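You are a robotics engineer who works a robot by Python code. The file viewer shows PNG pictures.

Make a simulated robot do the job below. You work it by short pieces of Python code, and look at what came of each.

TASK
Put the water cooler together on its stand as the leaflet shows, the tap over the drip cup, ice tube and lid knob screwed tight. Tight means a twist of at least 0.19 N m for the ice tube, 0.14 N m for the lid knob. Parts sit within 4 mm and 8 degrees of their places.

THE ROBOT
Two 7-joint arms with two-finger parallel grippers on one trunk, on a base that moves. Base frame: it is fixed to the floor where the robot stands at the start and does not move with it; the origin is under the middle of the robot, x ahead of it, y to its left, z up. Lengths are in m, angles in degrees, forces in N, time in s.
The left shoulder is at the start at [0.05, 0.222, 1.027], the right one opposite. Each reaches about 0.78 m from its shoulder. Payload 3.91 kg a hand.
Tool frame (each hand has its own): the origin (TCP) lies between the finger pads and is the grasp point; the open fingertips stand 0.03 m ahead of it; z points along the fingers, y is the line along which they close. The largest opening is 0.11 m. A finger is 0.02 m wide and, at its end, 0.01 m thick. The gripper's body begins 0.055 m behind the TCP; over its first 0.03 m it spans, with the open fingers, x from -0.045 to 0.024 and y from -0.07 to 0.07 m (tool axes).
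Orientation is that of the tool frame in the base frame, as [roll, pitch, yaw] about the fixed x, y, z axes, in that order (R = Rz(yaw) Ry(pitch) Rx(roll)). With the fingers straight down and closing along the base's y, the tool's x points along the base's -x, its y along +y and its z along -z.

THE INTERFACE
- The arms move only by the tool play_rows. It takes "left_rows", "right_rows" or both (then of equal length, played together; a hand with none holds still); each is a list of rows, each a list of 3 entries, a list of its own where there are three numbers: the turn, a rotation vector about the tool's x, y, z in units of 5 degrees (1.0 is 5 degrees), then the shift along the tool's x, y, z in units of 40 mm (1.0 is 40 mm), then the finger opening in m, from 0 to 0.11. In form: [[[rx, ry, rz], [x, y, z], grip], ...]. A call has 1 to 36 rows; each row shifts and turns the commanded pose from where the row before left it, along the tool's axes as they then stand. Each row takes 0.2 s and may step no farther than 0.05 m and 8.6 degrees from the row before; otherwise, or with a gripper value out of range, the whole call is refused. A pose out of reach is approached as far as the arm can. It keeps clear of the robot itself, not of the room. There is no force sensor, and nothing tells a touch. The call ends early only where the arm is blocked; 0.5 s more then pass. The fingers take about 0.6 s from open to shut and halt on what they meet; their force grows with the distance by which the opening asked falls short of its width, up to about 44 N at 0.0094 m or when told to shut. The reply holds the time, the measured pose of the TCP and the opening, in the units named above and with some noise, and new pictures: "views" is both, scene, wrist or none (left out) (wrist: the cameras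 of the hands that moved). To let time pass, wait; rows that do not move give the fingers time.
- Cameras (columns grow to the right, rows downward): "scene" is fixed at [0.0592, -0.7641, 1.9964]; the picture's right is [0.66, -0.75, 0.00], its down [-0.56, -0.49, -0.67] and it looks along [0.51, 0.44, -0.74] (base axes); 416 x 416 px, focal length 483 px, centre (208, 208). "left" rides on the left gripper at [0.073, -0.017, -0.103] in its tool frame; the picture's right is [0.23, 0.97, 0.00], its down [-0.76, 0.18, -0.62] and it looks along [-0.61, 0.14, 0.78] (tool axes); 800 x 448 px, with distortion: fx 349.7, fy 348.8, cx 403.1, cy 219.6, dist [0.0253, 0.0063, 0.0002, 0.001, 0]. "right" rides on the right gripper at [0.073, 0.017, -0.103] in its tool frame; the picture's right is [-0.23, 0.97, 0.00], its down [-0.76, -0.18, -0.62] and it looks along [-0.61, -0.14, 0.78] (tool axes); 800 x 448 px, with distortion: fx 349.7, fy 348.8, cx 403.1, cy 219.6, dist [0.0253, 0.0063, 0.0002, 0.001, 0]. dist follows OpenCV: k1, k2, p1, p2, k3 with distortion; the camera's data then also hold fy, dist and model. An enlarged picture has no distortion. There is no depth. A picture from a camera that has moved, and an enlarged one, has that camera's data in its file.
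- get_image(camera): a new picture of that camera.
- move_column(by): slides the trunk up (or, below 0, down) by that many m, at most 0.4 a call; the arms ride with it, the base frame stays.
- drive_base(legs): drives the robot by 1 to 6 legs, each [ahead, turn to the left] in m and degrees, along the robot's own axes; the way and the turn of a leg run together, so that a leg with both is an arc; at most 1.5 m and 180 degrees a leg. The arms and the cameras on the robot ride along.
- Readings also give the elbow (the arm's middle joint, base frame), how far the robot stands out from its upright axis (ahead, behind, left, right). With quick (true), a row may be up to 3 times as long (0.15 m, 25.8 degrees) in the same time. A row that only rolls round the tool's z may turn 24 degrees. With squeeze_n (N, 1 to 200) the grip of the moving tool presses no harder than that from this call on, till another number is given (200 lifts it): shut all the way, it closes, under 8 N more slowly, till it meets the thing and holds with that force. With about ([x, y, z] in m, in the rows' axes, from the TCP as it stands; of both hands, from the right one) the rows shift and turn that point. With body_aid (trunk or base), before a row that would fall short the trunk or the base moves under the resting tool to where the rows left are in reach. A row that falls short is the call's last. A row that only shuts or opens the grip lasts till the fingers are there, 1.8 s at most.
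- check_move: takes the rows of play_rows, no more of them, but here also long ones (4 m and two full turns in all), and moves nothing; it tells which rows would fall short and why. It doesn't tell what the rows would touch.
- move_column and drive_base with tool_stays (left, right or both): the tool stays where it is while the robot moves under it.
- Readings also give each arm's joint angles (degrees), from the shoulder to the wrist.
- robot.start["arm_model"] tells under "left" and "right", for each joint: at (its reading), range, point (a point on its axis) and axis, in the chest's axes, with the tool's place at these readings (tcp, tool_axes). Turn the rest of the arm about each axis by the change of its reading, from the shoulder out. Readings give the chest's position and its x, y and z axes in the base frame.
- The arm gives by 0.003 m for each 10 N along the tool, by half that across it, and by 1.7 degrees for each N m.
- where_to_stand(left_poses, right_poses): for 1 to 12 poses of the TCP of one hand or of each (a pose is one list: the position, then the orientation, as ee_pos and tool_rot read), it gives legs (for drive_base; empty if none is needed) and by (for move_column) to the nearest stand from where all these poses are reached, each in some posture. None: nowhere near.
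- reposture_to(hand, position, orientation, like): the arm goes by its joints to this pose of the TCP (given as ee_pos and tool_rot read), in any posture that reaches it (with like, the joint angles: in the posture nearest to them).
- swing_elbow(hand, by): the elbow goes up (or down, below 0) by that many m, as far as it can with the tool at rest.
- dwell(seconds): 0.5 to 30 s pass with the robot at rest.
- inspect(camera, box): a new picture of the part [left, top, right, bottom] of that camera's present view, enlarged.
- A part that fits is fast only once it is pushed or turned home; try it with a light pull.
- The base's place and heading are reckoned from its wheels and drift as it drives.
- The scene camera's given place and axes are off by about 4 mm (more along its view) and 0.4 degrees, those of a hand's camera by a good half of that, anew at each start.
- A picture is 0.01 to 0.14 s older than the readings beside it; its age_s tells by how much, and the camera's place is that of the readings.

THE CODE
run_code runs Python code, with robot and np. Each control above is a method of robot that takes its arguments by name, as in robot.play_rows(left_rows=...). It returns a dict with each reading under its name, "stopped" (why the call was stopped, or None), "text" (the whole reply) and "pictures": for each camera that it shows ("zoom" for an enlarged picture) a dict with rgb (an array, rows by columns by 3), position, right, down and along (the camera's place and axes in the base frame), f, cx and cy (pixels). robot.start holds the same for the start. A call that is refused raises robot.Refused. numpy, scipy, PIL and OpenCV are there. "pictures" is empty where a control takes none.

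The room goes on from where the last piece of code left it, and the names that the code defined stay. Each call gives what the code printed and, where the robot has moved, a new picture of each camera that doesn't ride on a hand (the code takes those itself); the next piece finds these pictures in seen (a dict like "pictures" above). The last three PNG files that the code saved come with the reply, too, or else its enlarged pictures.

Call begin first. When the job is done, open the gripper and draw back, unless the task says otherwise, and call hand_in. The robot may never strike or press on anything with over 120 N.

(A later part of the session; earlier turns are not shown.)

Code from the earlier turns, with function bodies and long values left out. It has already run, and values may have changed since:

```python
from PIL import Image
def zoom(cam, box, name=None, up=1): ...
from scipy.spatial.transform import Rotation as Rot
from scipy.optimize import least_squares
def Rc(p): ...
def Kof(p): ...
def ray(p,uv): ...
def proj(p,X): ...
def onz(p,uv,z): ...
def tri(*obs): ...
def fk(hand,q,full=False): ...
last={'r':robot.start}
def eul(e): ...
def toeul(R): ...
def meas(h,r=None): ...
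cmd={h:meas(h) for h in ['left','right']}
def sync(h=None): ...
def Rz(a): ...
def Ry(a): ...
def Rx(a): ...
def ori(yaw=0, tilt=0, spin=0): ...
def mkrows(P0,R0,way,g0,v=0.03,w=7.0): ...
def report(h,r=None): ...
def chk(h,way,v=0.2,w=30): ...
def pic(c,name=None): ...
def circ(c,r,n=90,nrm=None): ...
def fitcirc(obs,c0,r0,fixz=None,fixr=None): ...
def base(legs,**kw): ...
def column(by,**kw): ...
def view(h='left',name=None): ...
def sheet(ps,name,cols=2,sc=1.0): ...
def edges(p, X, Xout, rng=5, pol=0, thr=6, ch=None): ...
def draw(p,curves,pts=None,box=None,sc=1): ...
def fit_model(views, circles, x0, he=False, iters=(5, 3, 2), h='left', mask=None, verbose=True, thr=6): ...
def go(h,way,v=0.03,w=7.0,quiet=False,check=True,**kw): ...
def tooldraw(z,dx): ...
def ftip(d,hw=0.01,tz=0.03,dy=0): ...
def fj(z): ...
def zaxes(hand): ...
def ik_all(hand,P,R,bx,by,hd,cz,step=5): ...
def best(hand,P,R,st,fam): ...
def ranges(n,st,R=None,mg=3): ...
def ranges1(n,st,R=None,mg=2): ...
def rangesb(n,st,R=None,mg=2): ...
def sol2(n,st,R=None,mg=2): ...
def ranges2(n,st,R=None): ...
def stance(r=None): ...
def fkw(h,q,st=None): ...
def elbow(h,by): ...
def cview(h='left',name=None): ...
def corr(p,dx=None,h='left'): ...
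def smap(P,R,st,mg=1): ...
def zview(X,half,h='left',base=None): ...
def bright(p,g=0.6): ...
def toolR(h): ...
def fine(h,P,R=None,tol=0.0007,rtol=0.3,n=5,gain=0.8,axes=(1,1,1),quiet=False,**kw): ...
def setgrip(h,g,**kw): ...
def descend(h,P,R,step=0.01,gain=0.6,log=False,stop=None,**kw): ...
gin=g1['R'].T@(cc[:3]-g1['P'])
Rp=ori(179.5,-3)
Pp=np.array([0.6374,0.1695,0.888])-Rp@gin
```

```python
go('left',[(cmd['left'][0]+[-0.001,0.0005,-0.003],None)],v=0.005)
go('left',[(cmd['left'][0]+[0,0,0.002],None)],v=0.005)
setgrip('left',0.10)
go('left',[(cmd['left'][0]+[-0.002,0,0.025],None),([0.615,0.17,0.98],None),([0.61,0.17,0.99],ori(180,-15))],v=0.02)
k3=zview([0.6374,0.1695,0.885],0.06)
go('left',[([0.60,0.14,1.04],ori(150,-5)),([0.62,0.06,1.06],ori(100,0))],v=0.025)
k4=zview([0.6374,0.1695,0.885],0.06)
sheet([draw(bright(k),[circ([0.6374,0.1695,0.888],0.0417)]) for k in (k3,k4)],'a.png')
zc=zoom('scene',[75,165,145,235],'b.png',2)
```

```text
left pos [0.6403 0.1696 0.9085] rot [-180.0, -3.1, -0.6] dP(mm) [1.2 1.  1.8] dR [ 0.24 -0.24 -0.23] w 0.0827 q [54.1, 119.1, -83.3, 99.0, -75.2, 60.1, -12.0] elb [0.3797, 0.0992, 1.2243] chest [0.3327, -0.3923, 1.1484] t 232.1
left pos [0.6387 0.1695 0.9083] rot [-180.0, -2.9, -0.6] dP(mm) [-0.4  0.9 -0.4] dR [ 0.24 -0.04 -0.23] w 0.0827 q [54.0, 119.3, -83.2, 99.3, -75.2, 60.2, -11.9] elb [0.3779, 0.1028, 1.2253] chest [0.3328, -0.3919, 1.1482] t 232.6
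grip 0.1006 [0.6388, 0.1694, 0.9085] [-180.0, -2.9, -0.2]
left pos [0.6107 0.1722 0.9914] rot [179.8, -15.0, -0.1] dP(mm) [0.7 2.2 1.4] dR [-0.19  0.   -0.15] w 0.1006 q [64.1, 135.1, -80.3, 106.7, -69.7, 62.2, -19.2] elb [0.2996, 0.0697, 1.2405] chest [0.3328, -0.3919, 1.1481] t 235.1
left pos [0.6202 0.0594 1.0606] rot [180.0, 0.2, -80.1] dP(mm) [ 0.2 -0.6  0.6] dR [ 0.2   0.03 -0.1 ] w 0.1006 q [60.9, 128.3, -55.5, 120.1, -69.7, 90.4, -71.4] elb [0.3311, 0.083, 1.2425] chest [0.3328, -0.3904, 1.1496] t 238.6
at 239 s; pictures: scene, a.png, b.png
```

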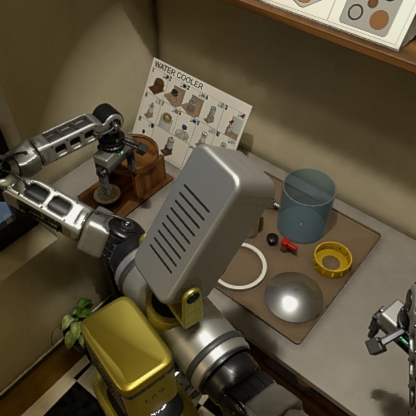

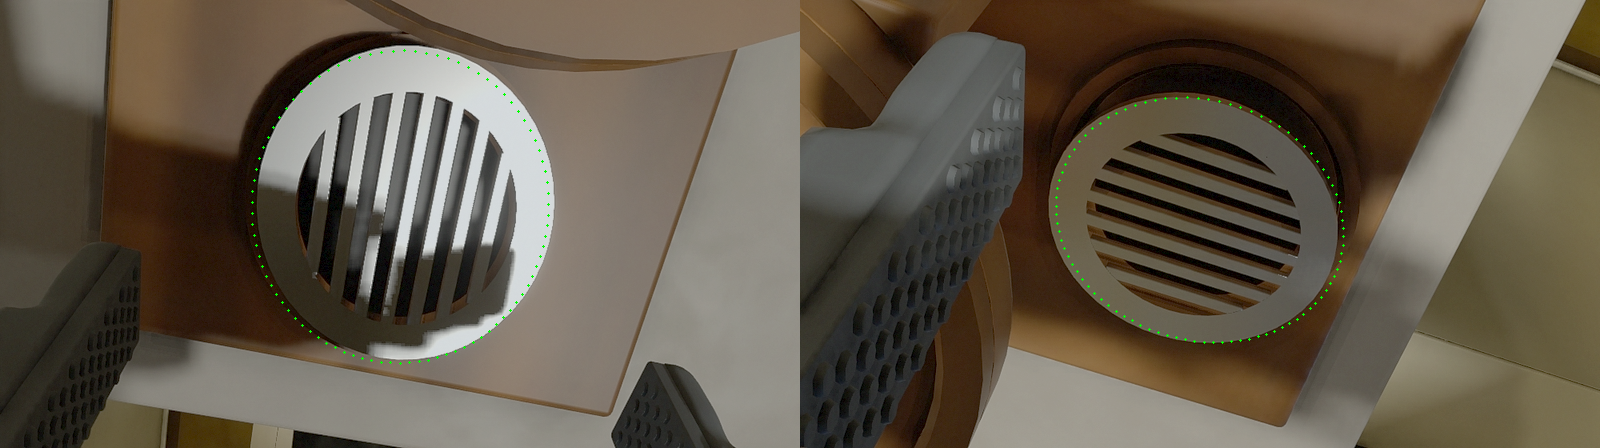

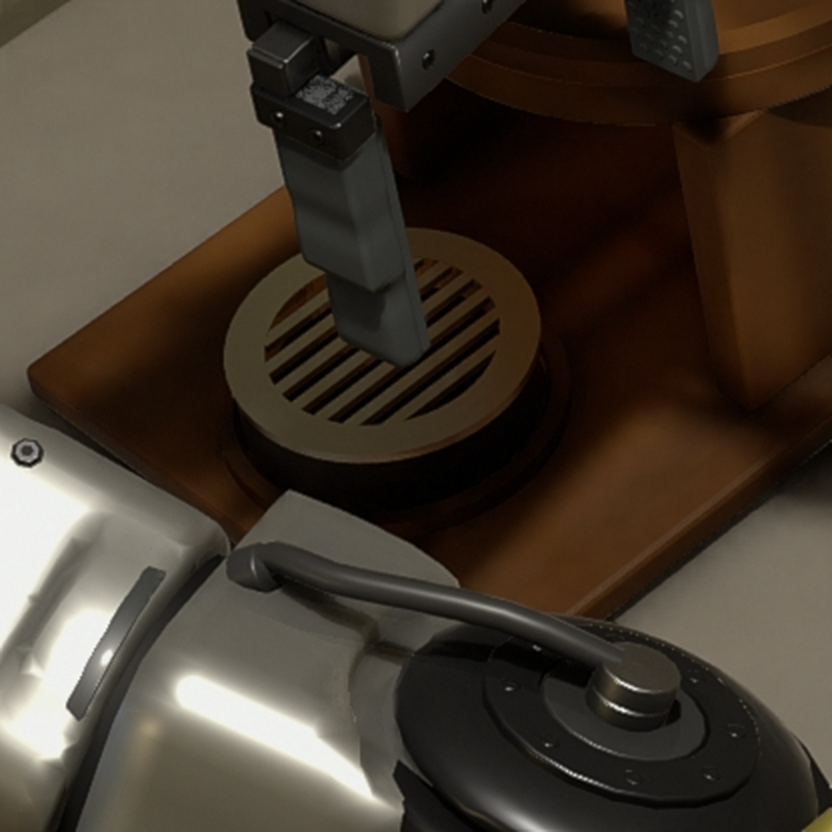

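```python
def onplane(p,uv,c,n):
    v=np.atleast_2d(ray(p,uv)); t=((np.array(c)-p['position'])@n)/(v@n); return p['position']+v*t[:,None]
def fit3d(obs,c0,r0,fixr=False):
    def f(x):
        n=np.array([x[4],x[5],1]);n/=np.linalg.norm(n); r=r0 if fixr else x[3]; out=[]
        for p,uvs in obs: out+=list(np.linalg.norm(onplane(p,uvs,x[:3],n)-x[:3],axis=1)-r)
        return np.array(out+[(x[3]-r0)*1e-3])
    s=least_squares(f,[*c0,r0,0,0],x_scale=[1e-3]*4+[1e-2]*2,loss='soft_l1',f_scale=0.0005); x=s.x
    print('centre',x[:3],'r %.4f'%(r0 if fixr else x[3]),'lean deg',np.round(np.degrees(x[4:6]),2),'rms mm %.2f'%(1000*np.sqrt(np.mean(s.fun**2)))); return x
fit3d([(k3,[(257,205),(405,45),(555,200),(402,360),(300,93),(512,88),(510,312)]),(k4,[(249,205),(390,96),(538,232),(405,342),(290,295),(500,140),(300,125),(500,310)])],[.638,.169,.888],.0417)
a=onz(k3,[(421,93),(389,320)],0.888); print('bars',np.degrees(np.arctan2(*(a[0]-a[1])[[1,0]])))
a=onz(k4,[(297,186),(497,246)],0.888); print('bars',np.degrees(np.arctan2(*(a[0]-a[1])[[1,0]])))
go('left',[([0.72,0.04,1.12],ori(110,0),0.11)])
column(0.06,tool_stays='left'); base([[0,-16]],tool_stays='left'); report('left')
SV=[]
for P,R in [([0.76,0.10,1.12],ori(90,0)),([0.765,0.14,1.14],ori(178,-15))]:
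    go('left',[(P,R)]); SV.append(zview([0.756,0.171,0.982],0.095))
sheet([bright(k) for k in SV],'a.png')
```

```text
centre [0.6387 0.1682 0.8903] r 0.0415 lean deg [-3.   -1.22] rms mm 0.40
bars 4.4261163663465455
bars 3.283357879060987
left pos [0.7197 0.0404 1.1196] rot [179.9, -0.2, -70.2] dP(mm) [-0.3  0.4 -0.4] dR [-0.22  0.03 -0.2 ] w 0.11 q [32.0, 110.9, -17.8, 101.2, -69.2, 101.5, -54.3] elb [0.447, 0.0986, 1.2422] chest [0.3337, -0.3911, 1.1503] t 240.3
None [0.3334, -0.3924, 1.2074] [-0.451, 0.031] 241.8
None [0.3332, -0.3897, -27.1] [0.3333, -0.3924, 1.2074] 245.1 [0.368, 0.293, 0.621, 0.56]
left pos [0.7188 0.042  1.121 ] rot [180.0, -0.2, -70.1] dP(mm) [0. 0. 0.] dR [0. 0. 0.] w 0.11 q [53.6, 137.8, -62.1, 110.2, -64.6, 82.7, -65.6] elb [0.433, 0.0478, 1.3369] chest [0.3333, -0.3924, 1.2074] t 245.1
left pos [0.7617 0.0977 1.1182] rot [179.7, 0.1, -89.9] dP(mm) [ 1.7 -2.3 -1.8] dR [0.1 0.3 0.1] w 0.11 q [52.9, 127.8, -61.7, 91.8, -68.4, 87.2, -93.7] elb [0.4773, 0.0612, 1.3178] chest [0.3333, -0.3924, 1.2074] t 246.4
left pos [0.7639 0.1403 1.1406] rot [179.7, -15.0, -1.9] dP(mm) [-1.1  0.3  0.6] dR [-0.29  0.01  0.02] w 0.11 q [49.3, 136.8, -67.2, 88.9, -56.1, 69.6, -19.4] elb [0.4446, 0.0441, 1.3431] chest [0.3328, -0.3914, 1.2075] t 249.8
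at 250 s; pictures: scene, a.png
```

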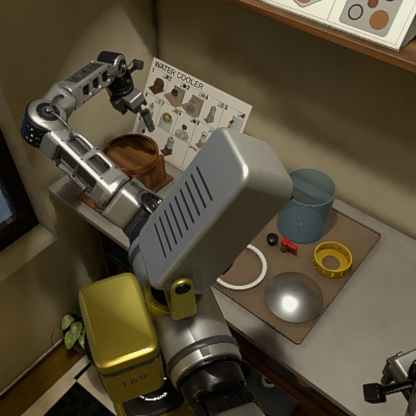

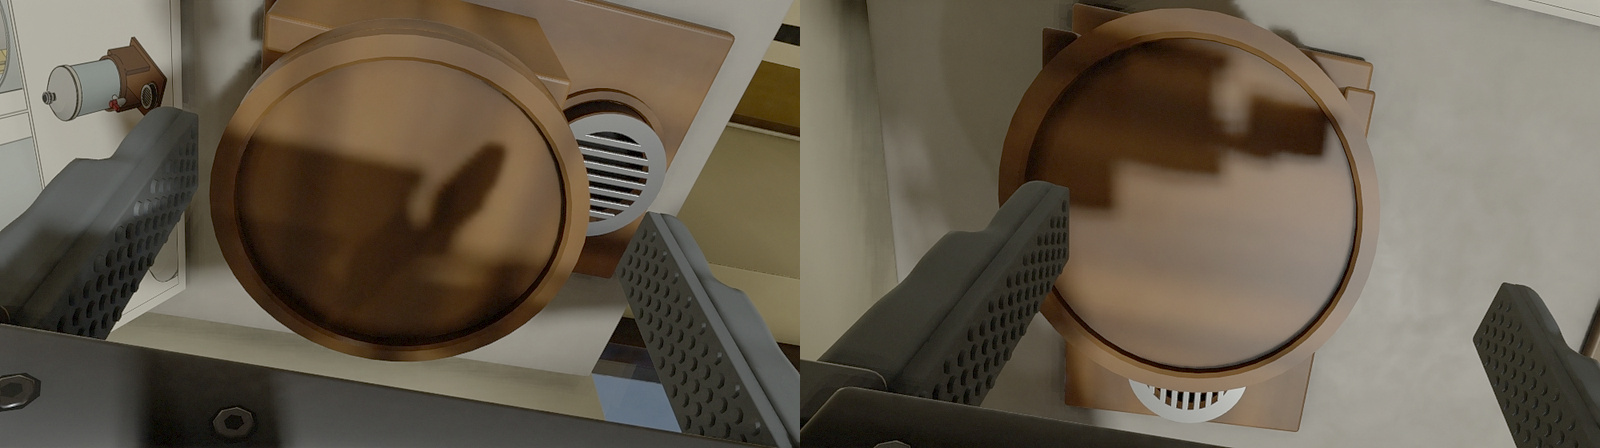

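```python
c,e=fitcirc([(SV[0],[(211,200),(395,33),(590,215),(400,361),(262,312),(540,315),(530,78)]),(SV[1],[(199,185),(375,9),(580,210),(385,392),(258,60),(520,80),(530,330)])],[.756,.171,.982],.086); print(c,e); seat=c
c2,e=fitcirc([(SV[0],[(234,200),(400,57),(572,215),(400,347),(520,305),(280,300)]),(SV[1],[(375,33),(563,210),(385,377),(510,325),(270,75)])],[.756,.171,.982],.079,fixz=c[2]); print(c2,e)
sheet([draw(bright(k),[circ(c[:3],c[3]),circ(c2[:3],c2[3])]) for k in SV],'a.png')
go('left',[([0.72,0.06,1.10],ori(120,0)),([0.70,0.0,1.0],ori(100,15)),([0.68,0.02,0.95],ori(100,30))],v=0.025)
g5=zview([0.6374,0.1695,0.88],0.055)
Image.fromarray(draw(bright(g5),[circ([0.6374,0.1695,0.888],0.0417)])).resize((1200,672)).save('b.png')
```

```text
[0.7542 0.1737 0.9829 0.0868] 0.0014152656814895984
[0.7552 0.1725 0.9829 0.0773] 0.001405946601168195
left pos [0.6812 0.019  0.9486] rot [179.9, 29.8, -80.1] dP(mm) [ 1.2 -1.  -1.4] dR [-0.21  0.05 -0.05] w 0.11 q [33.9, 120.0, -77.2, 131.5, -113.6, 70.8, -26.0] elb [0.5388, 0.0511, 1.3205] chest [0.3318, -0.3911, 1.2084] t 254.2
at 255 s; pictures: scene, a.png, b.png
```

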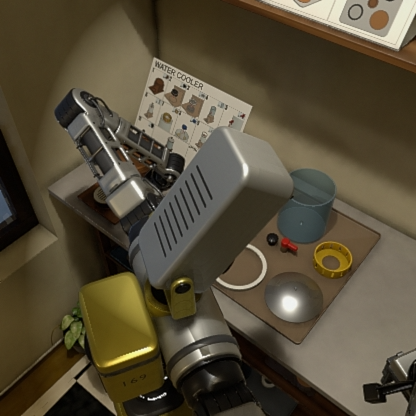

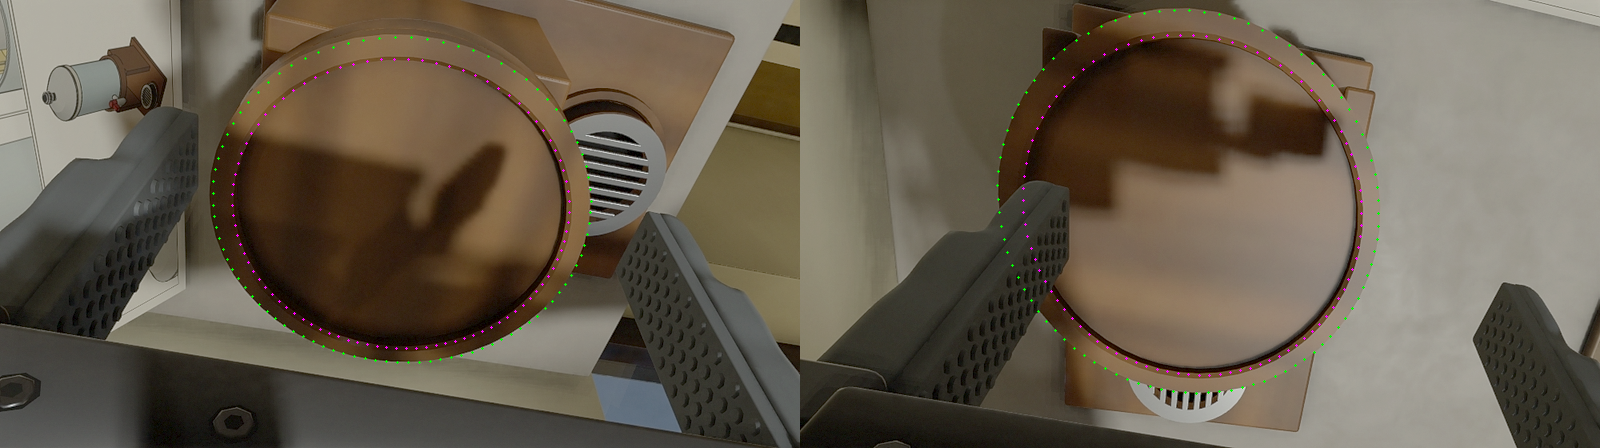

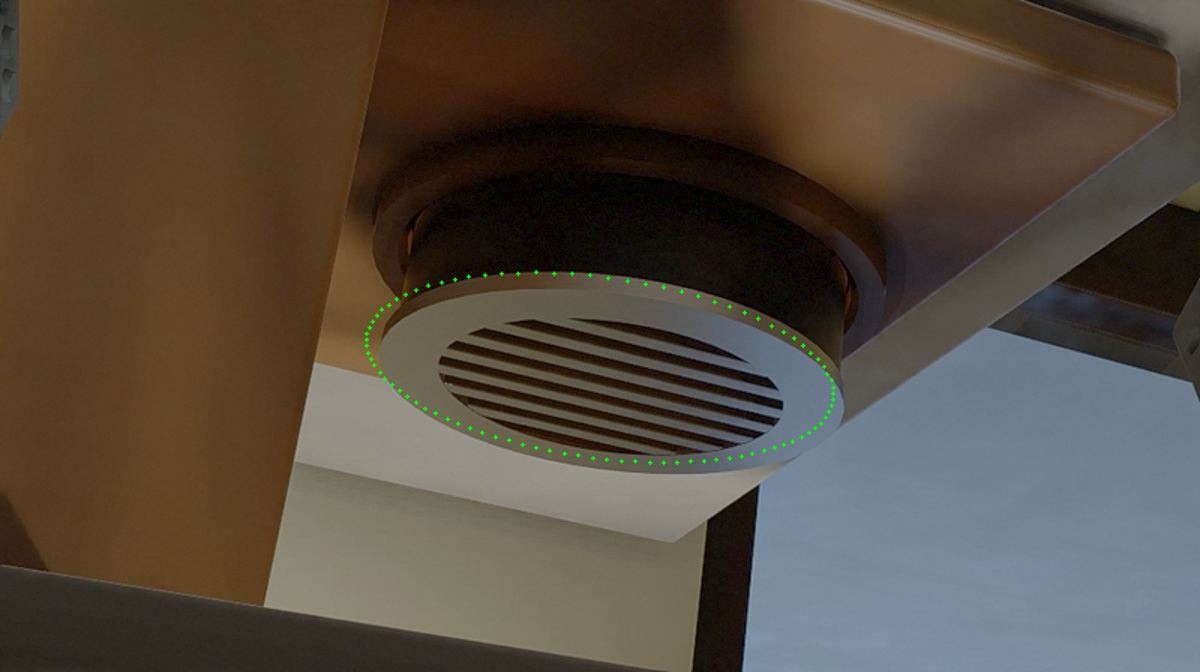

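```python
go('left',[([0.69,-0.01,1.03],ori(100,15)),([0.74,-0.03,1.13],ori(100,0)),([0.84,-0.15,1.15],ori(90,0)),([0.90,-0.36,1.15],ori(90,-10))],v=0.03)
TV=[cview()]
go('left',[([0.93,-0.33,1.15],ori(150,-15))]); TV.append(cview())
go('left',[([0.88,-0.33,1.15],ori(20,-10))]); TV.append(cview())
sheet([draw(bright(k,0.8),[circ([0.9614,-0.3458,1.0207],0.0738)]) for k in TV],'a.png')
```

```text
left pos [ 0.8972 -0.3602  1.1481] rot [179.8, -9.8, -89.8] dP(mm) [-2.8 -0.2 -1.9] dR [0.2  0.2  0.17] w 0.11 q [-39.0, 137.7, 35.6, 86.9, -46.9, 72.5, -40.7] elb [0.7051, -0.1167, 1.3765] chest [0.3322, -0.3918, 1.2071] t 259.3
left pos [ 0.9298 -0.3309  1.1488] rot [179.9, -15.1, -29.6] dP(mm) [-0.2 -0.9 -1.2] dR [-0.13 -0.04  0.37] w 0.11 q [-33.5, 135.8, 29.3, 91.8, -58.3, 63.5, 21.9] elb [0.6916, -0.1009, 1.3796] chest [0.3323, -0.3918, 1.2076] t 262.0
left pos [ 0.8796 -0.3306  1.1481] rot [-179.9, -10.2, -160.2] dP(mm) [-0.4 -0.6 -1.9] dR [-0.16  0.15 -0.18] w 0.11 q [-47.7, 131.4, 50.1, 83.9, -53.4, 90.7, -108.0] elb [0.7207, -0.1012, 1.338] chest [0.3322, -0.3919, 1.2074] t 266.6
at 267 s; pictures: scene, a.png
```

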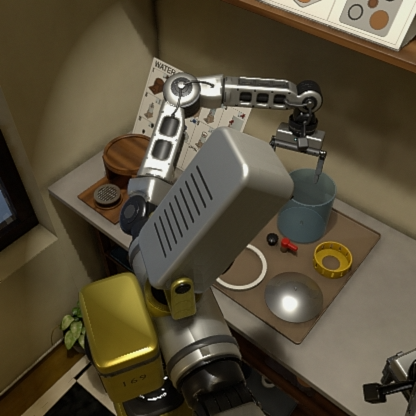

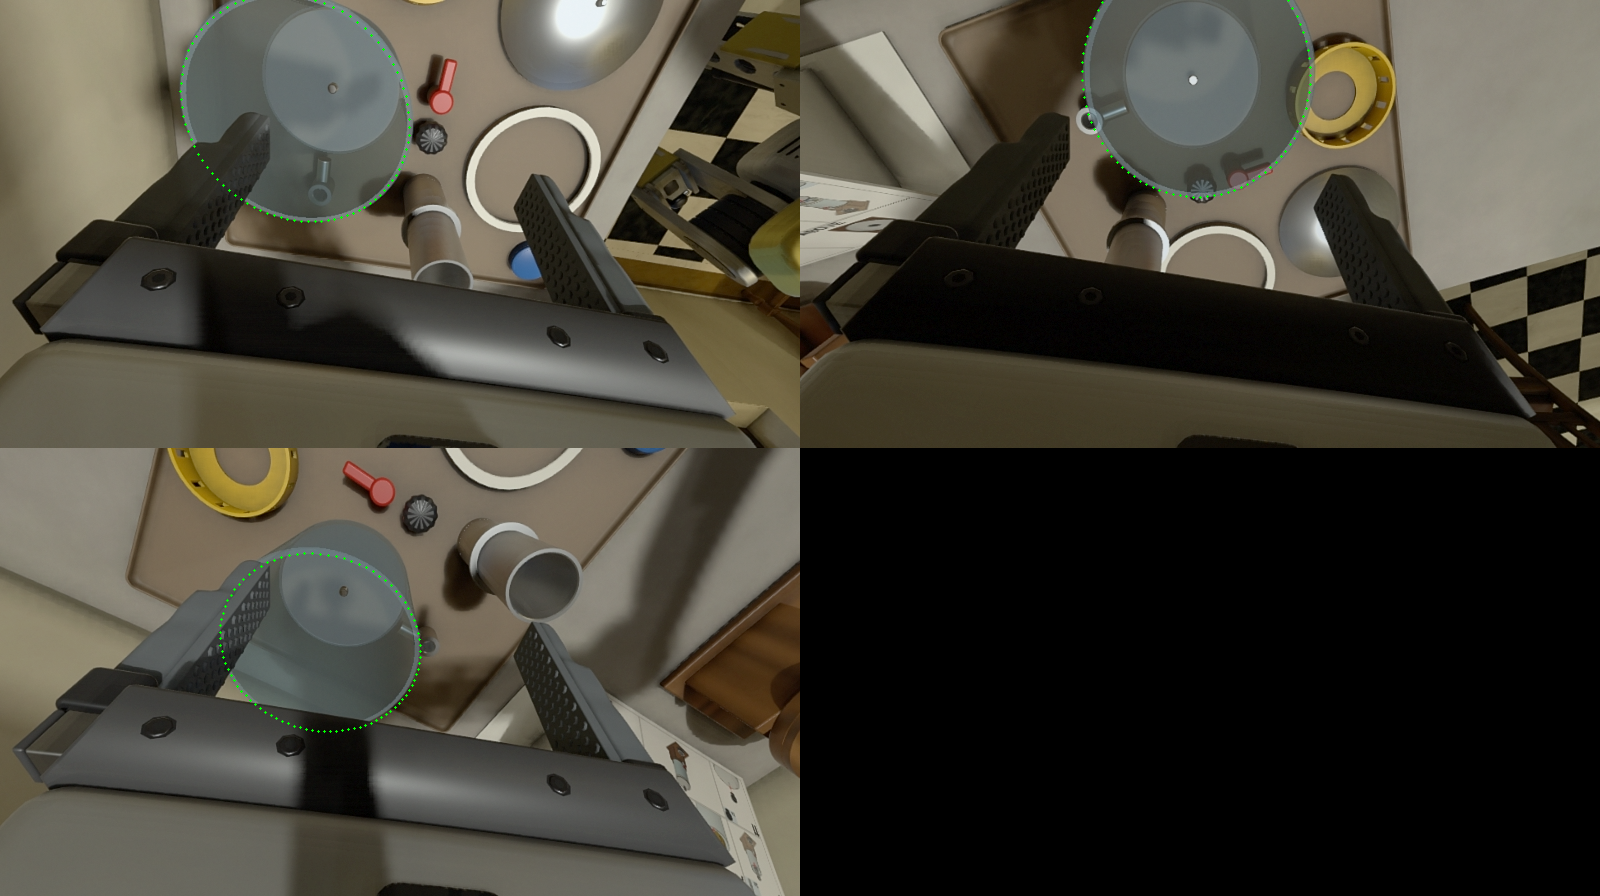

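```python
c,e=fitcirc([(TV[0],[(180,90),(411,120),(320,222),(215,20),(385,40),(385,192)]),(TV[1],[(283,70),(513,70),(398,199),(318,160),(480,160),(300,5),(497,5)]),(TV[2],[(312,100),(421,195),(395,135),(400,250),(265,110)])],[.96,-.346,1.02],.074); print(c,e)
x,_,ob=fit_model(TV,lambda x:[(x[:3],x[3],0)],c,iters=(3,2),thr=4); tank=x
print('stud',tri((TV[0],(332,88)),(TV[1],(393,80)),(TV[2],(343,143))))
tp=tri((TV[0],(320,193)),(TV[1],(289,120)),(TV[2],(428,198))); print('tap',tp)
cf,e=fitcirc([(TV[0],[(263,70),(400,90),(342,150),(322,8)]),(TV[1],[(326,72),(458,72),(393,145),(392,2)]),(TV[2],[(282,135),(350,198),(405,150)])],[.96,-.346,.857],.07); print(cf,e)
print('dir',np.degrees(np.arctan2(tp[0][1]-tank[1],tp[0][0]-tank[0])),np.degrees(np.arctan2(-0.2362-tank[1],0.955-tank[0])))
sheet([draw(bright(k,0.8),[circ(tank[:3],tank[3]),circ(cf[:3],cf[3])],box=[150,0,550,300],sc=2) for k in TV],'a.png')
```

```text
[ 0.9603 -0.347   1.0187  0.0751] 0.001109633217191279
x [ 0.9611 -0.348   1.0175  0.0755] he [-0.7273 -2.412  -0.9227] [-0.0389  0.1787 -0.0787] med res 0.3629511612801353 158
stud (array([ 0.9608, -0.348 ,  0.8627]), array([0.0013, 0.0004, 0.0012]))
tap (array([ 0.9569, -0.2344,  0.8878]), array([0.0006, 0.0004, 0.0004]))
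[ 0.9613 -0.3478  0.855   0.0716] 0.0006968133470244558
dir 92.09625689627262 93.11047071671116
at 267 s; pictures: a.png
```

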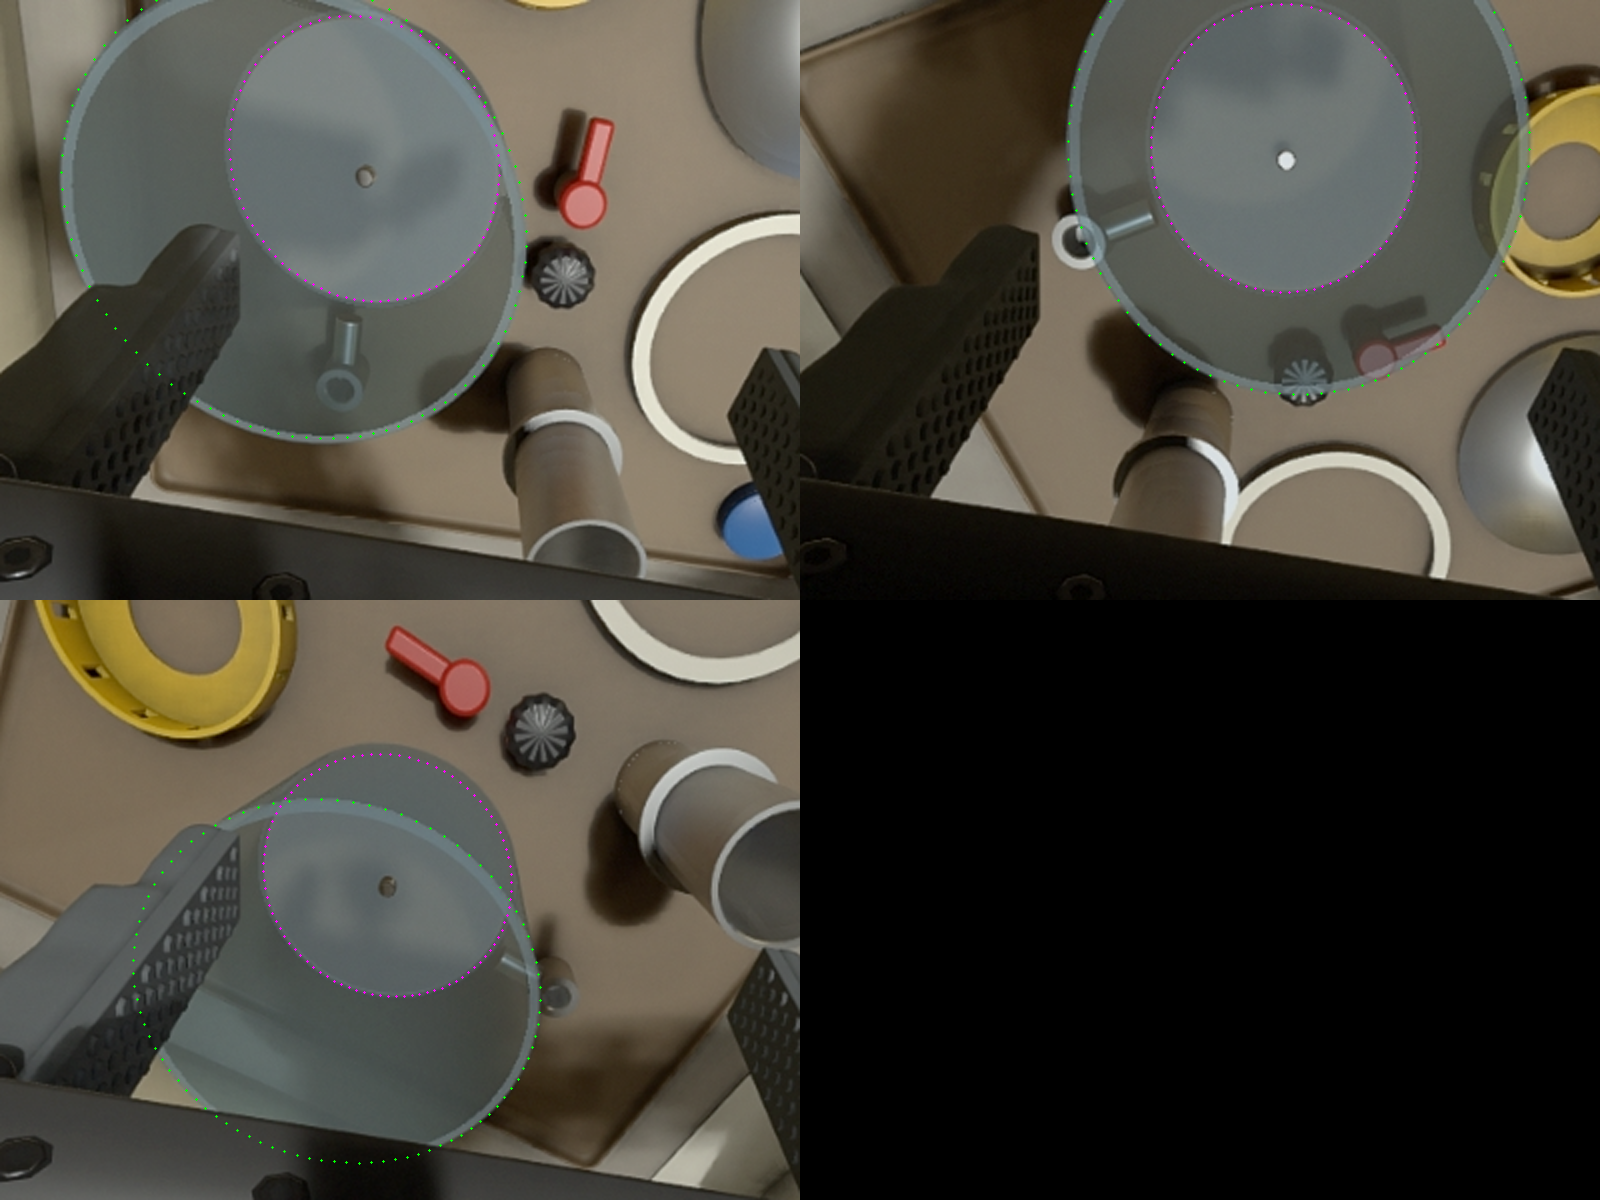

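```python
Rg=ori(90,0); Pg=np.array([0.888,-0.348,1.0])
go('left',[([0.885,-0.345,1.12],Rg,0.035),(Pg+[0,0,0.06],Rg)],v=0.025,squeeze_n=200)
fine('left',Pg+[0,0,0.058],Rg,tol=0.001,n=3,gain=0.6)
t1=cview()
descend('left',Pg,Rg,step=0.015,log=True,stop=0.005)
fine('left',Pg,Rg,tol=0.001,n=3,gain=0.6)
t2=cview()
sheet([draw(bright(k,0.8),[circ([0.961,-0.348,1.019],0.075),circ(cf[:3],cf[3])]) for k in (t1,t2)],'a.png')
```

```text
left pos [ 0.8885 -0.3486  1.0611] rot [179.8, 0.0, -89.9] dP(mm) [ 0.5 -0.6  1.1] dR [-0.   0.2  0.1] w 0.035 q [-48.8, 137.4, 36.6, 92.8, -59.6, 68.8, -32.4] elb [0.7306, -0.13, 1.3443] chest [0.3327, -0.3914, 1.2093] t 270.4
fine [ 0.8885 -0.3482  1.0582] err [ 0.5 -0.2  0.2] rot err [-0.1  0.1  0.1] aim-meas [ 0.   0.6 -0.1] w 0.035
 z 1.0428 lag -0.3 xy [ 1.2 -0.9] rot [-0.   0.1  0.1]
 z 1.0276 lag -0.5 xy [-1.7  1.3] rot [-0.   0.1  0.1]
 z 1.0097 lag -3.4 xy [-0.8 -0.4] rot [-0.   0.1  0.1]
 z 1.0017 lag -1.7 xy [0.3 1.3] rot [-0.1  0.1  0.1]
 z 1.0007 lag -1.0 xy [ 1.  -0.9] rot [0.2 0.  0.1]
fine [ 0.8867 -0.3493  1.0003] err [-1.3 -1.3  0.3] rot err [-0.3 -0.1 -0.4] aim-meas [1.2 0.9 0.8] w 0.035
at 278 s; pictures: scene, a.png
```

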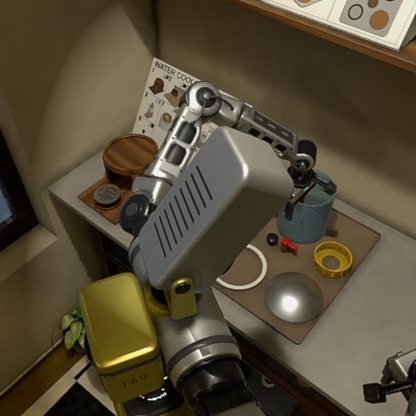

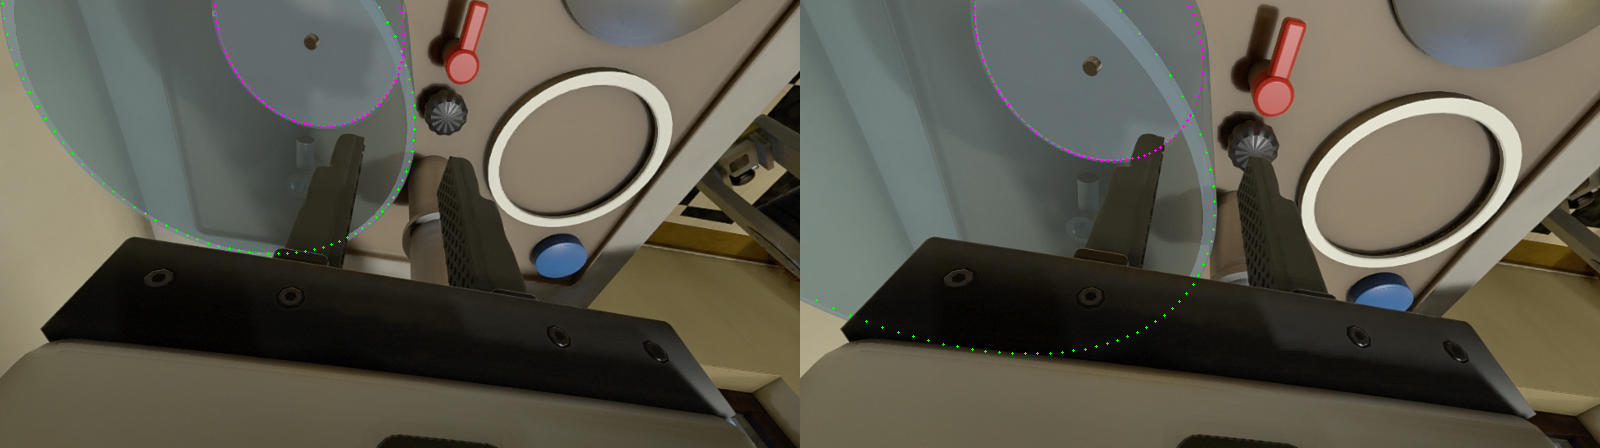

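```python
setgrip('left',0.012); setgrip('left',0.0)
last['r']=robot.dwell(seconds=0.5); report('left')
t3=cview()
Pc0,Rc0=meas('left')
go('left',[(cmd['left'][0]+[0,0,0.025],None)],v=0.008)
t4=cview()
tin=lambda X:Rc0.T@(np.array(X)-Pc0)
def tw(Xs,p): return (p['R']@Rc0.T@(np.atleast_2d(Xs)-Pc0).T).T+p['P']
sheet([draw(bright(k,0.8),[tw(circ([0.961,-0.348,1.019],0.075),k),tw(circ(cf[:3],cf[3]),k),tw([[0.9608,-0.348,0.8627],[0.9569,-0.2344,0.8878]],k)]) for k in (t3,t4)],'a.png')
zc=zoom('scene',[260,155,360,255],'b.png',2)
```

```text
grip 0.0118 [0.8867, -0.3495, 1.0004] [-179.9, -0.3, -90.4]
grip 0.0047 [0.8865, -0.3494, 1.0004] [-179.9, -0.4, -90.4]
left pos [ 0.8865 -0.3494  1.0004] rot [-179.9, -0.4, -90.3] dP(mm) [-1.4 -1.  -0.7] dR [-0.12  0.1   0.02] w 0.0047 q [-55.6, 137.7, 34.9, 93.9, -63.6, 60.5, -30.8] elb [0.7422, -0.1341, 1.3224] chest [0.3318, -0.3913, 1.2081] t 279.3
left pos [ 0.8874 -0.3486  1.0242] rot [179.9, -0.2, -90.4] dP(mm) [-0.5 -0.2 -1.9] dR [ 0.08  0.3  -0.08] w 0.0047 q [-52.7, 137.6, 35.4, 93.8, -61.9, 63.8, -31.6] elb [0.7349, -0.1319, 1.3334] chest [0.3323, -0.3912, 1.208] t 281.0
at 282 s; pictures: scene, a.png, b.png
```

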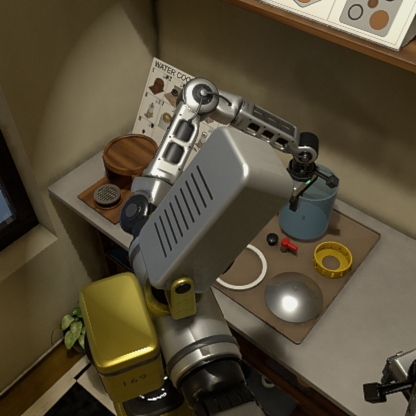

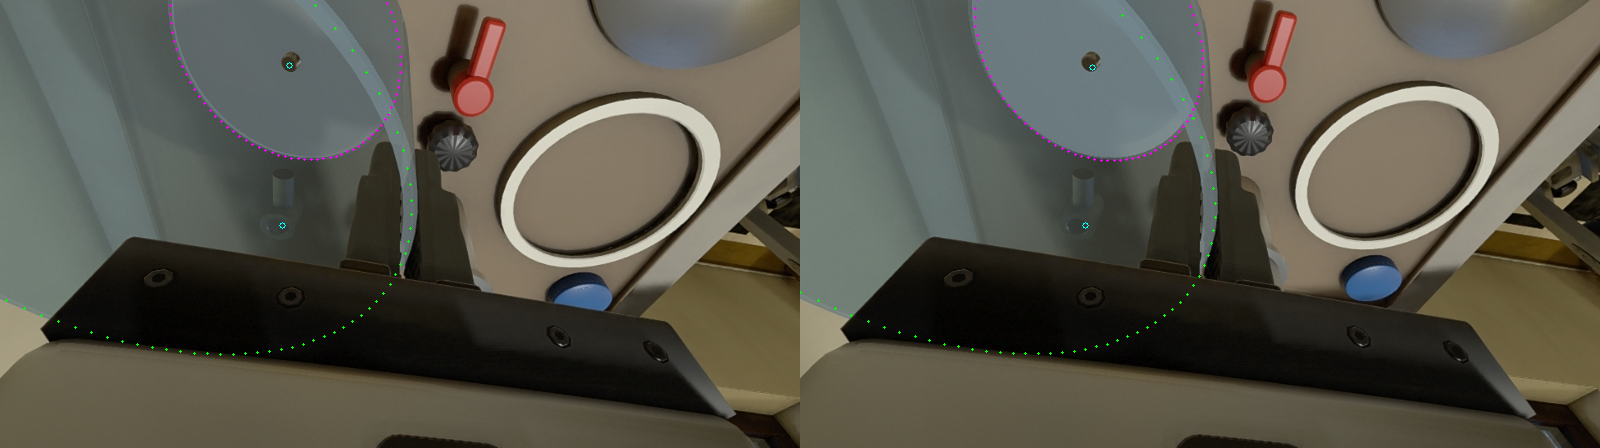

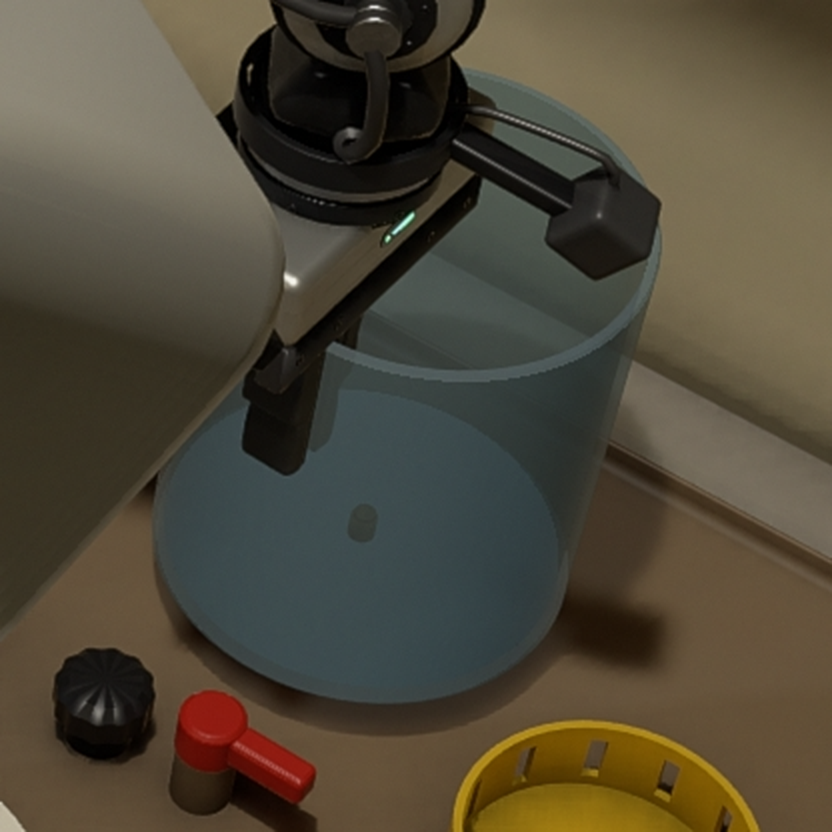

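```python
cf3,e=fitcirc([(t3,[(174,20),(200,105),(255,150),(310,158),(360,143),(225,132)])],[.96,-.346,.857],.0716,fixz=0.855); print(cf3,e, onz(t3,(289,63),0.865))
tapw=onz(t3,(278,225),0.8878); ctr=np.array([*onz(t3,(290,62),0.8627)[:2],0.8535]); tdir=np.degrees(np.arctan2(*(tapw-ctr)[[1,0]])); print(ctr,tapw,tdir)
tank_in=tin(ctr); print(tank_in)
Rp=Rz(180.5-tdir)@Rc0; Pp=np.array([0.7547,0.1731,0.976])-Rp@tank_in; print(Pp,toeul(Rp))
go('left',[([0.88,-0.348,1.11],None),([0.86,-0.345,1.20],None)],v=0.02)
go('left',[([0.83,-0.22,1.205],ori(115,0)),([0.79,-0.05,1.205],ori(150,0)),(Pp+[0,0,0.06],Rp)],v=0.02,w=4)
t5=cview()
sheet([draw(bright(t5,0.8),[circ(seat[:3],seat[3]),tw(circ(cf3[:3],cf3[3]),t5)])],'a.png',1,1.5)
```

```text
[ 0.9649 -0.3411  0.855   0.0678] 0.0014067989050565019 [ 0.9602 -0.3497  0.865 ]
[ 0.9601 -0.3497  0.8535] [ 0.9597 -0.2336  0.8878] 90.22019703500062
[-0.0011 -0.0734  0.147 ]
[0.7548 0.0995 1.1229] [-179.9      -0.4      -0.0202]
left pos [ 0.8617 -0.3459  1.1977] rot [-179.8, -0.2, -90.3] dP(mm) [ 1.7 -0.9 -2.3] dR [0.08 0.   0.02] w 0.0047 q [-33.4, 138.1, 41.0, 90.3, -51.5, 86.6, -33.7] elb [0.6906, -0.1102, 1.3929] chest [0.332, -0.3914, 1.208] t 283.9
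left pos [0.7544 0.1016 1.1822] rot [179.7, -0.9, -0.1] dP(mm) [-0.4  2.1 -0.7] dR [-0.4  -0.5  -0.08] w 0.0047 q [50.2, 130.7, -52.2, 87.9, -65.1, 95.1, -5.9] elb [0.4703, 0.0568, 1.3324] chest [0.3322, -0.3913, 1.2092] t 289.1
at 290 s; pictures: scene, a.png
```

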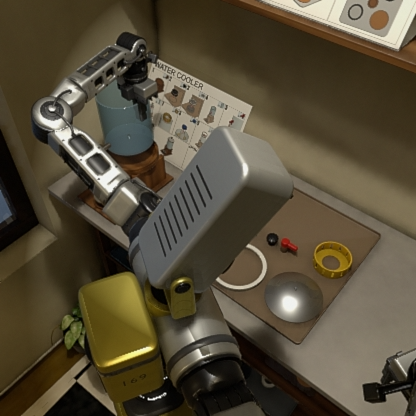

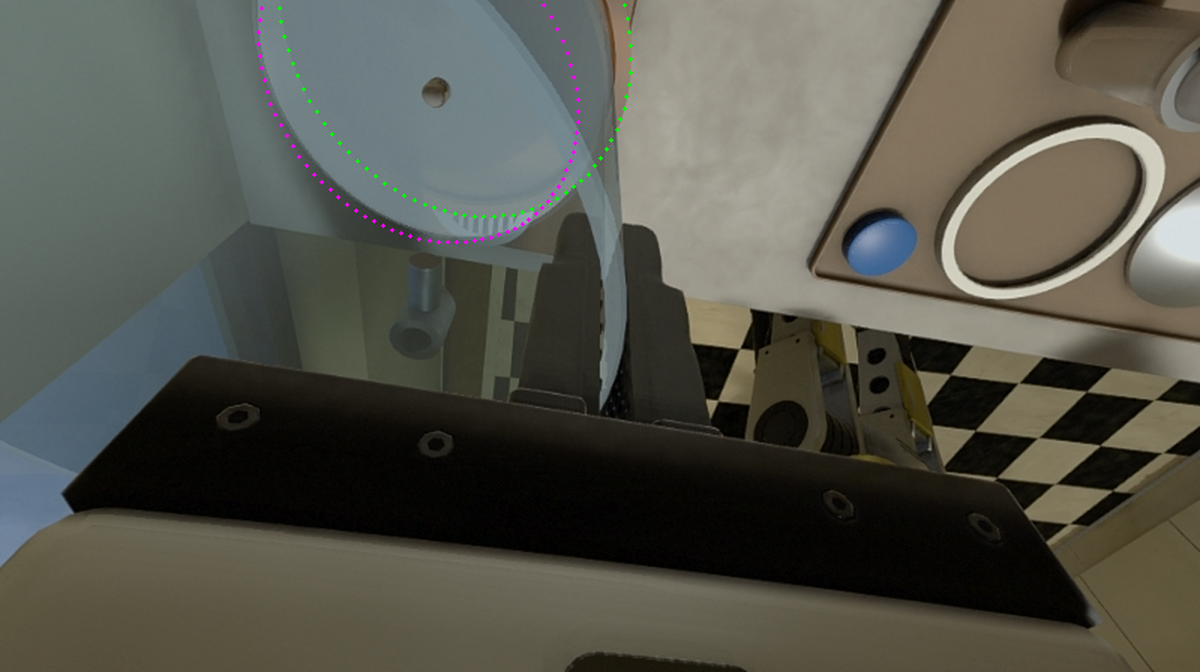

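```python
def servo(h,X,R,pt,step=0.01,gain=0.6,log=False,stop=None,rgain=0.5,n=40,**kw):
    # bring the tool point pt straight to X in height steps, correcting its sideways error
    X=np.array(X,float); Pm,Rm=meas(h); s=np.sign(X[2]-(Pm+Rm@pt)[2])
    for i in range(n):
        Pm,Rm=meas(h); e=X-(Pm+Rm@pt); rem=e[2]*s; e[2]=0
        if rem<0.0007: break
        Rn=Rot.from_rotvec(Rot.from_matrix(R@Rm.T).as_rotvec()*rgain).as_matrix()@cmd[h][1]
        Xn=cmd[h][0]+cmd[h][1]@pt+gain*e+[0,0,s*min(step,rem)]
        go(h,[(Xn-Rn@pt,Rn)],quiet=True,check=False,v=0.01,**kw)
        Pm,Rm=meas(h); Xm=Pm+Rm@pt; lag=(Pm[2]-cmd[h][0][2])*-s
        if log: print(' z %.4f lag %.1f xy'%(Xm[2],lag*1000),np.round((Xm-X)[:2]*1000,1),'rot',np.round(np.degrees(Rot.from_matrix(Rm@R.T).as_rotvec()),2))
        if stop is not None and lag>stop: print('contact'); return False
    return True
Xs=np.array([0.7547,0.1731,0.976])
servo('left',Xs+[0,0,0.012],Rp,tank_in,step=0.012,log=True,stop=0.006)
zc=zoom('scene',[90,115,170,195],'b.png',2)
t6=cview()
sheet([draw(bright(t6,0.8),[circ(seat[:3],seat[3]),circ(seat[:3],0.0773)])],'a.png',1,1.5)
```

```text
z 1.0223 lag -1.6 xy [-0.1  0.7] rot [-0.    0.1   0.42]
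 z 1.0101 lag -1.8 xy [-0.3 -0.9] rot [-0.   -0.   -0.08]
 z 0.9972 lag -2.6 xy [ 0.7 -0.9] rot [-0.1   0.   -0.08]
 z 0.9880 lag -2.6 xy [-0.5 -1.1] rot [-0.1   0.   -0.08]
at 293 s; pictures: scene, b.png, a.png
```

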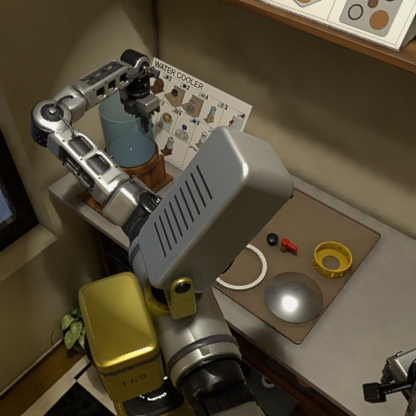

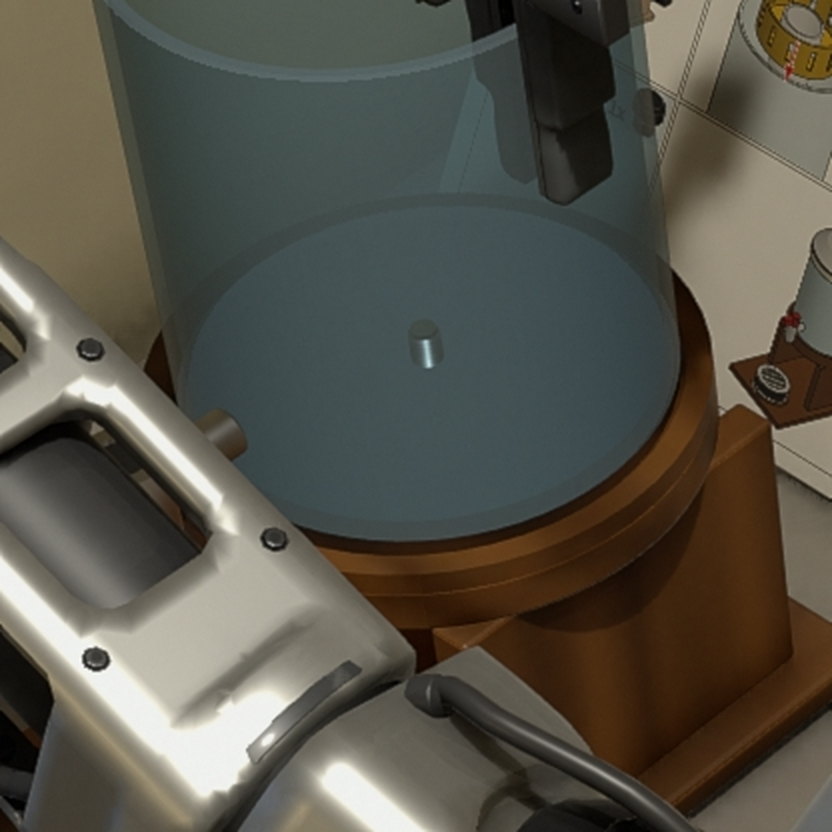

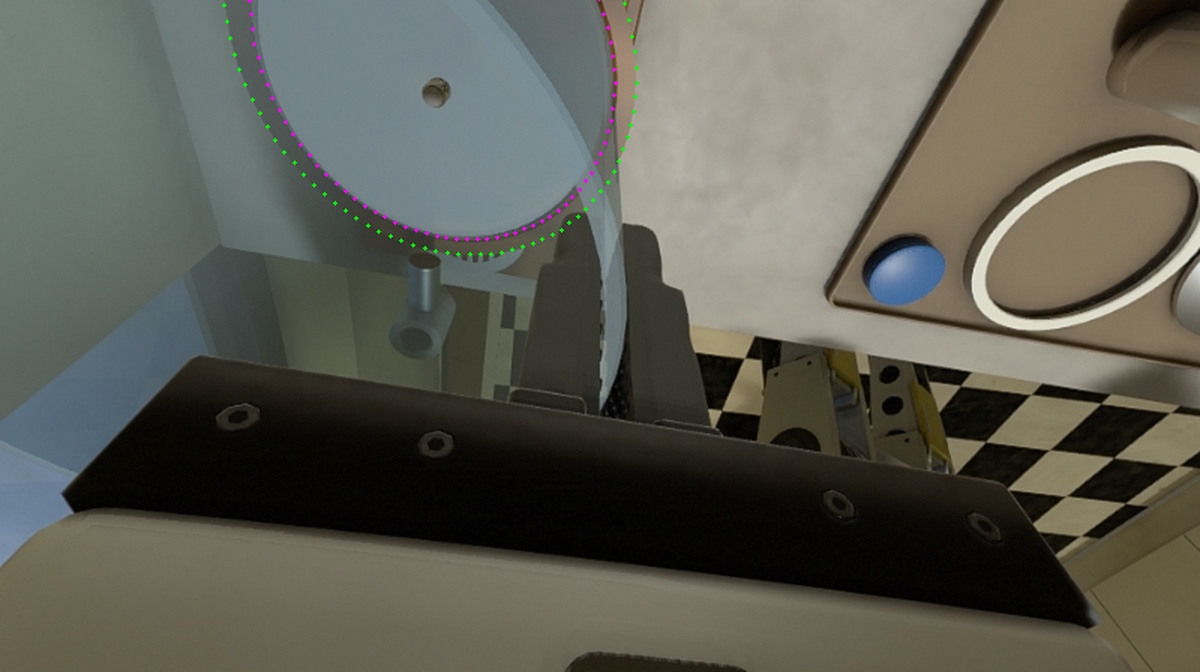

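```python
servo('left',Xs+[0,0,-0.008],Rp,tank_in,step=0.003,log=True,stop=0.0025)
zc=zoom('scene',[90,115,170,195],'b.png',2)
```

```text
z 0.9857 lag -2.0 xy [-1.2  0.3] rot [-0.   -0.   -0.08]
 z 0.9823 lag -2.3 xy [-0.3 -1.4] rot [-0.1   0.   -0.08]
 z 0.9789 lag -2.7 xy [0.1 1. ] rot [0.   0.2  0.02]
 z 0.9793 lag 0.3 xy [2.1 0.6] rot [ 0.3  -0.2  -0.08]
 z 0.9801 lag 3.5 xy [0.7 1.8] rot [ 0.6  -0.4  -0.07]
contact
at 296 s; pictures: scene, b.png
```

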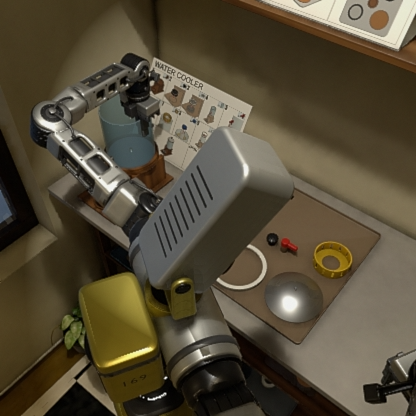

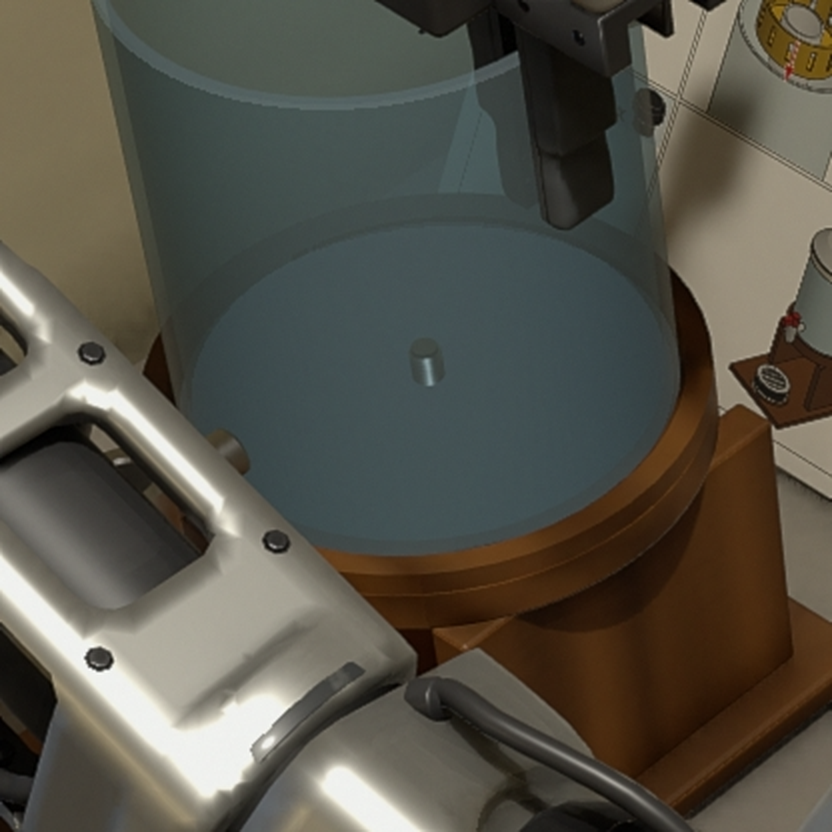

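```python
go('left',[(cmd['left'][0]+[0,0,0.003],None)],v=0.005,quiet=True)
setgrip('left',0.012); setgrip('left',0.035)
zc=zoom('scene',[90,115,170,195],'b.png',2)
go('left',[(cmd['left'][0]+[0,0,0.075],None)],v=0.015)
go('left',[([0.755,0.15,1.22],ori(180,-10),0.11)],v=0.02)
U=[cview()]
go('left',[([0.745,0.16,1.22],ori(90,-10))]); U.append(cview())
go('left',[([0.73,0.16,1.22],ori(30,-5))]); U.append(cview())
sheet([draw(bright(k,0.8),[circ([0.7547,0.1731,1.145],0.075),circ([0.7547,0.1731,0.9815],0.0716)]) for k in U],'a.png')
```

```text
grip 0.0112 [0.7522, 0.0987, 1.1239] [-179.7, -0.5, 0.4]
grip 0.0343 [0.7523, 0.0987, 1.1239] [-179.7, -0.5, 0.4]
left pos [0.7525 0.0988 1.2012] rot [-179.7, -0.6, 0.3] dP(mm) [-2.  -1.3  0.5] dR [ 0.2  -0.05  0.21] w 0.0343 q [47.4, 131.6, -49.0, 86.2, -63.7, 96.9, -6.2] elb [0.4726, 0.0501, 1.3457] chest [0.3328, -0.3916, 1.2075] t 299.3
left pos [0.7512 0.1499 1.2189] rot [179.7, -10.1, 0.4] dP(mm) [-3.8 -0.1 -1.1] dR [-0.3  -0.1   0.35] w 0.1099 q [53.0, 132.3, -51.5, 77.7, -65.0, 93.8, -15.7] elb [0.4565, 0.0541, 1.3314] chest [0.3329, -0.3915, 1.2075] t 300.4
left pos [0.7428 0.1602 1.219 ] rot [-180.0, -10.0, -89.7] dP(mm) [-2.2  0.2 -1. ] dR [ 0.  -0.   0.3] w 0.1099 q [40.8, 127.6, -50.5, 60.6, -55.1, 105.1, -114.9] elb [0.5039, 0.0483, 1.3435] chest [0.3322, -0.3921, 1.2073] t 303.9
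left pos [0.7291 0.1611 1.2176] rot [180.0, -5.0, -149.7] dP(mm) [-0.9  1.1 -2.4] dR [ 0.  -0.   0.3] w 0.1099 q [44.8, 128.6, -49.4, 68.1, -65.3, 106.4, -170.6] elb [0.4878, 0.0493, 1.3448] chest [0.3327, -0.3922, 1.2085] t 306.6
at 307 s; pictures: scene, b.png, a.png
```

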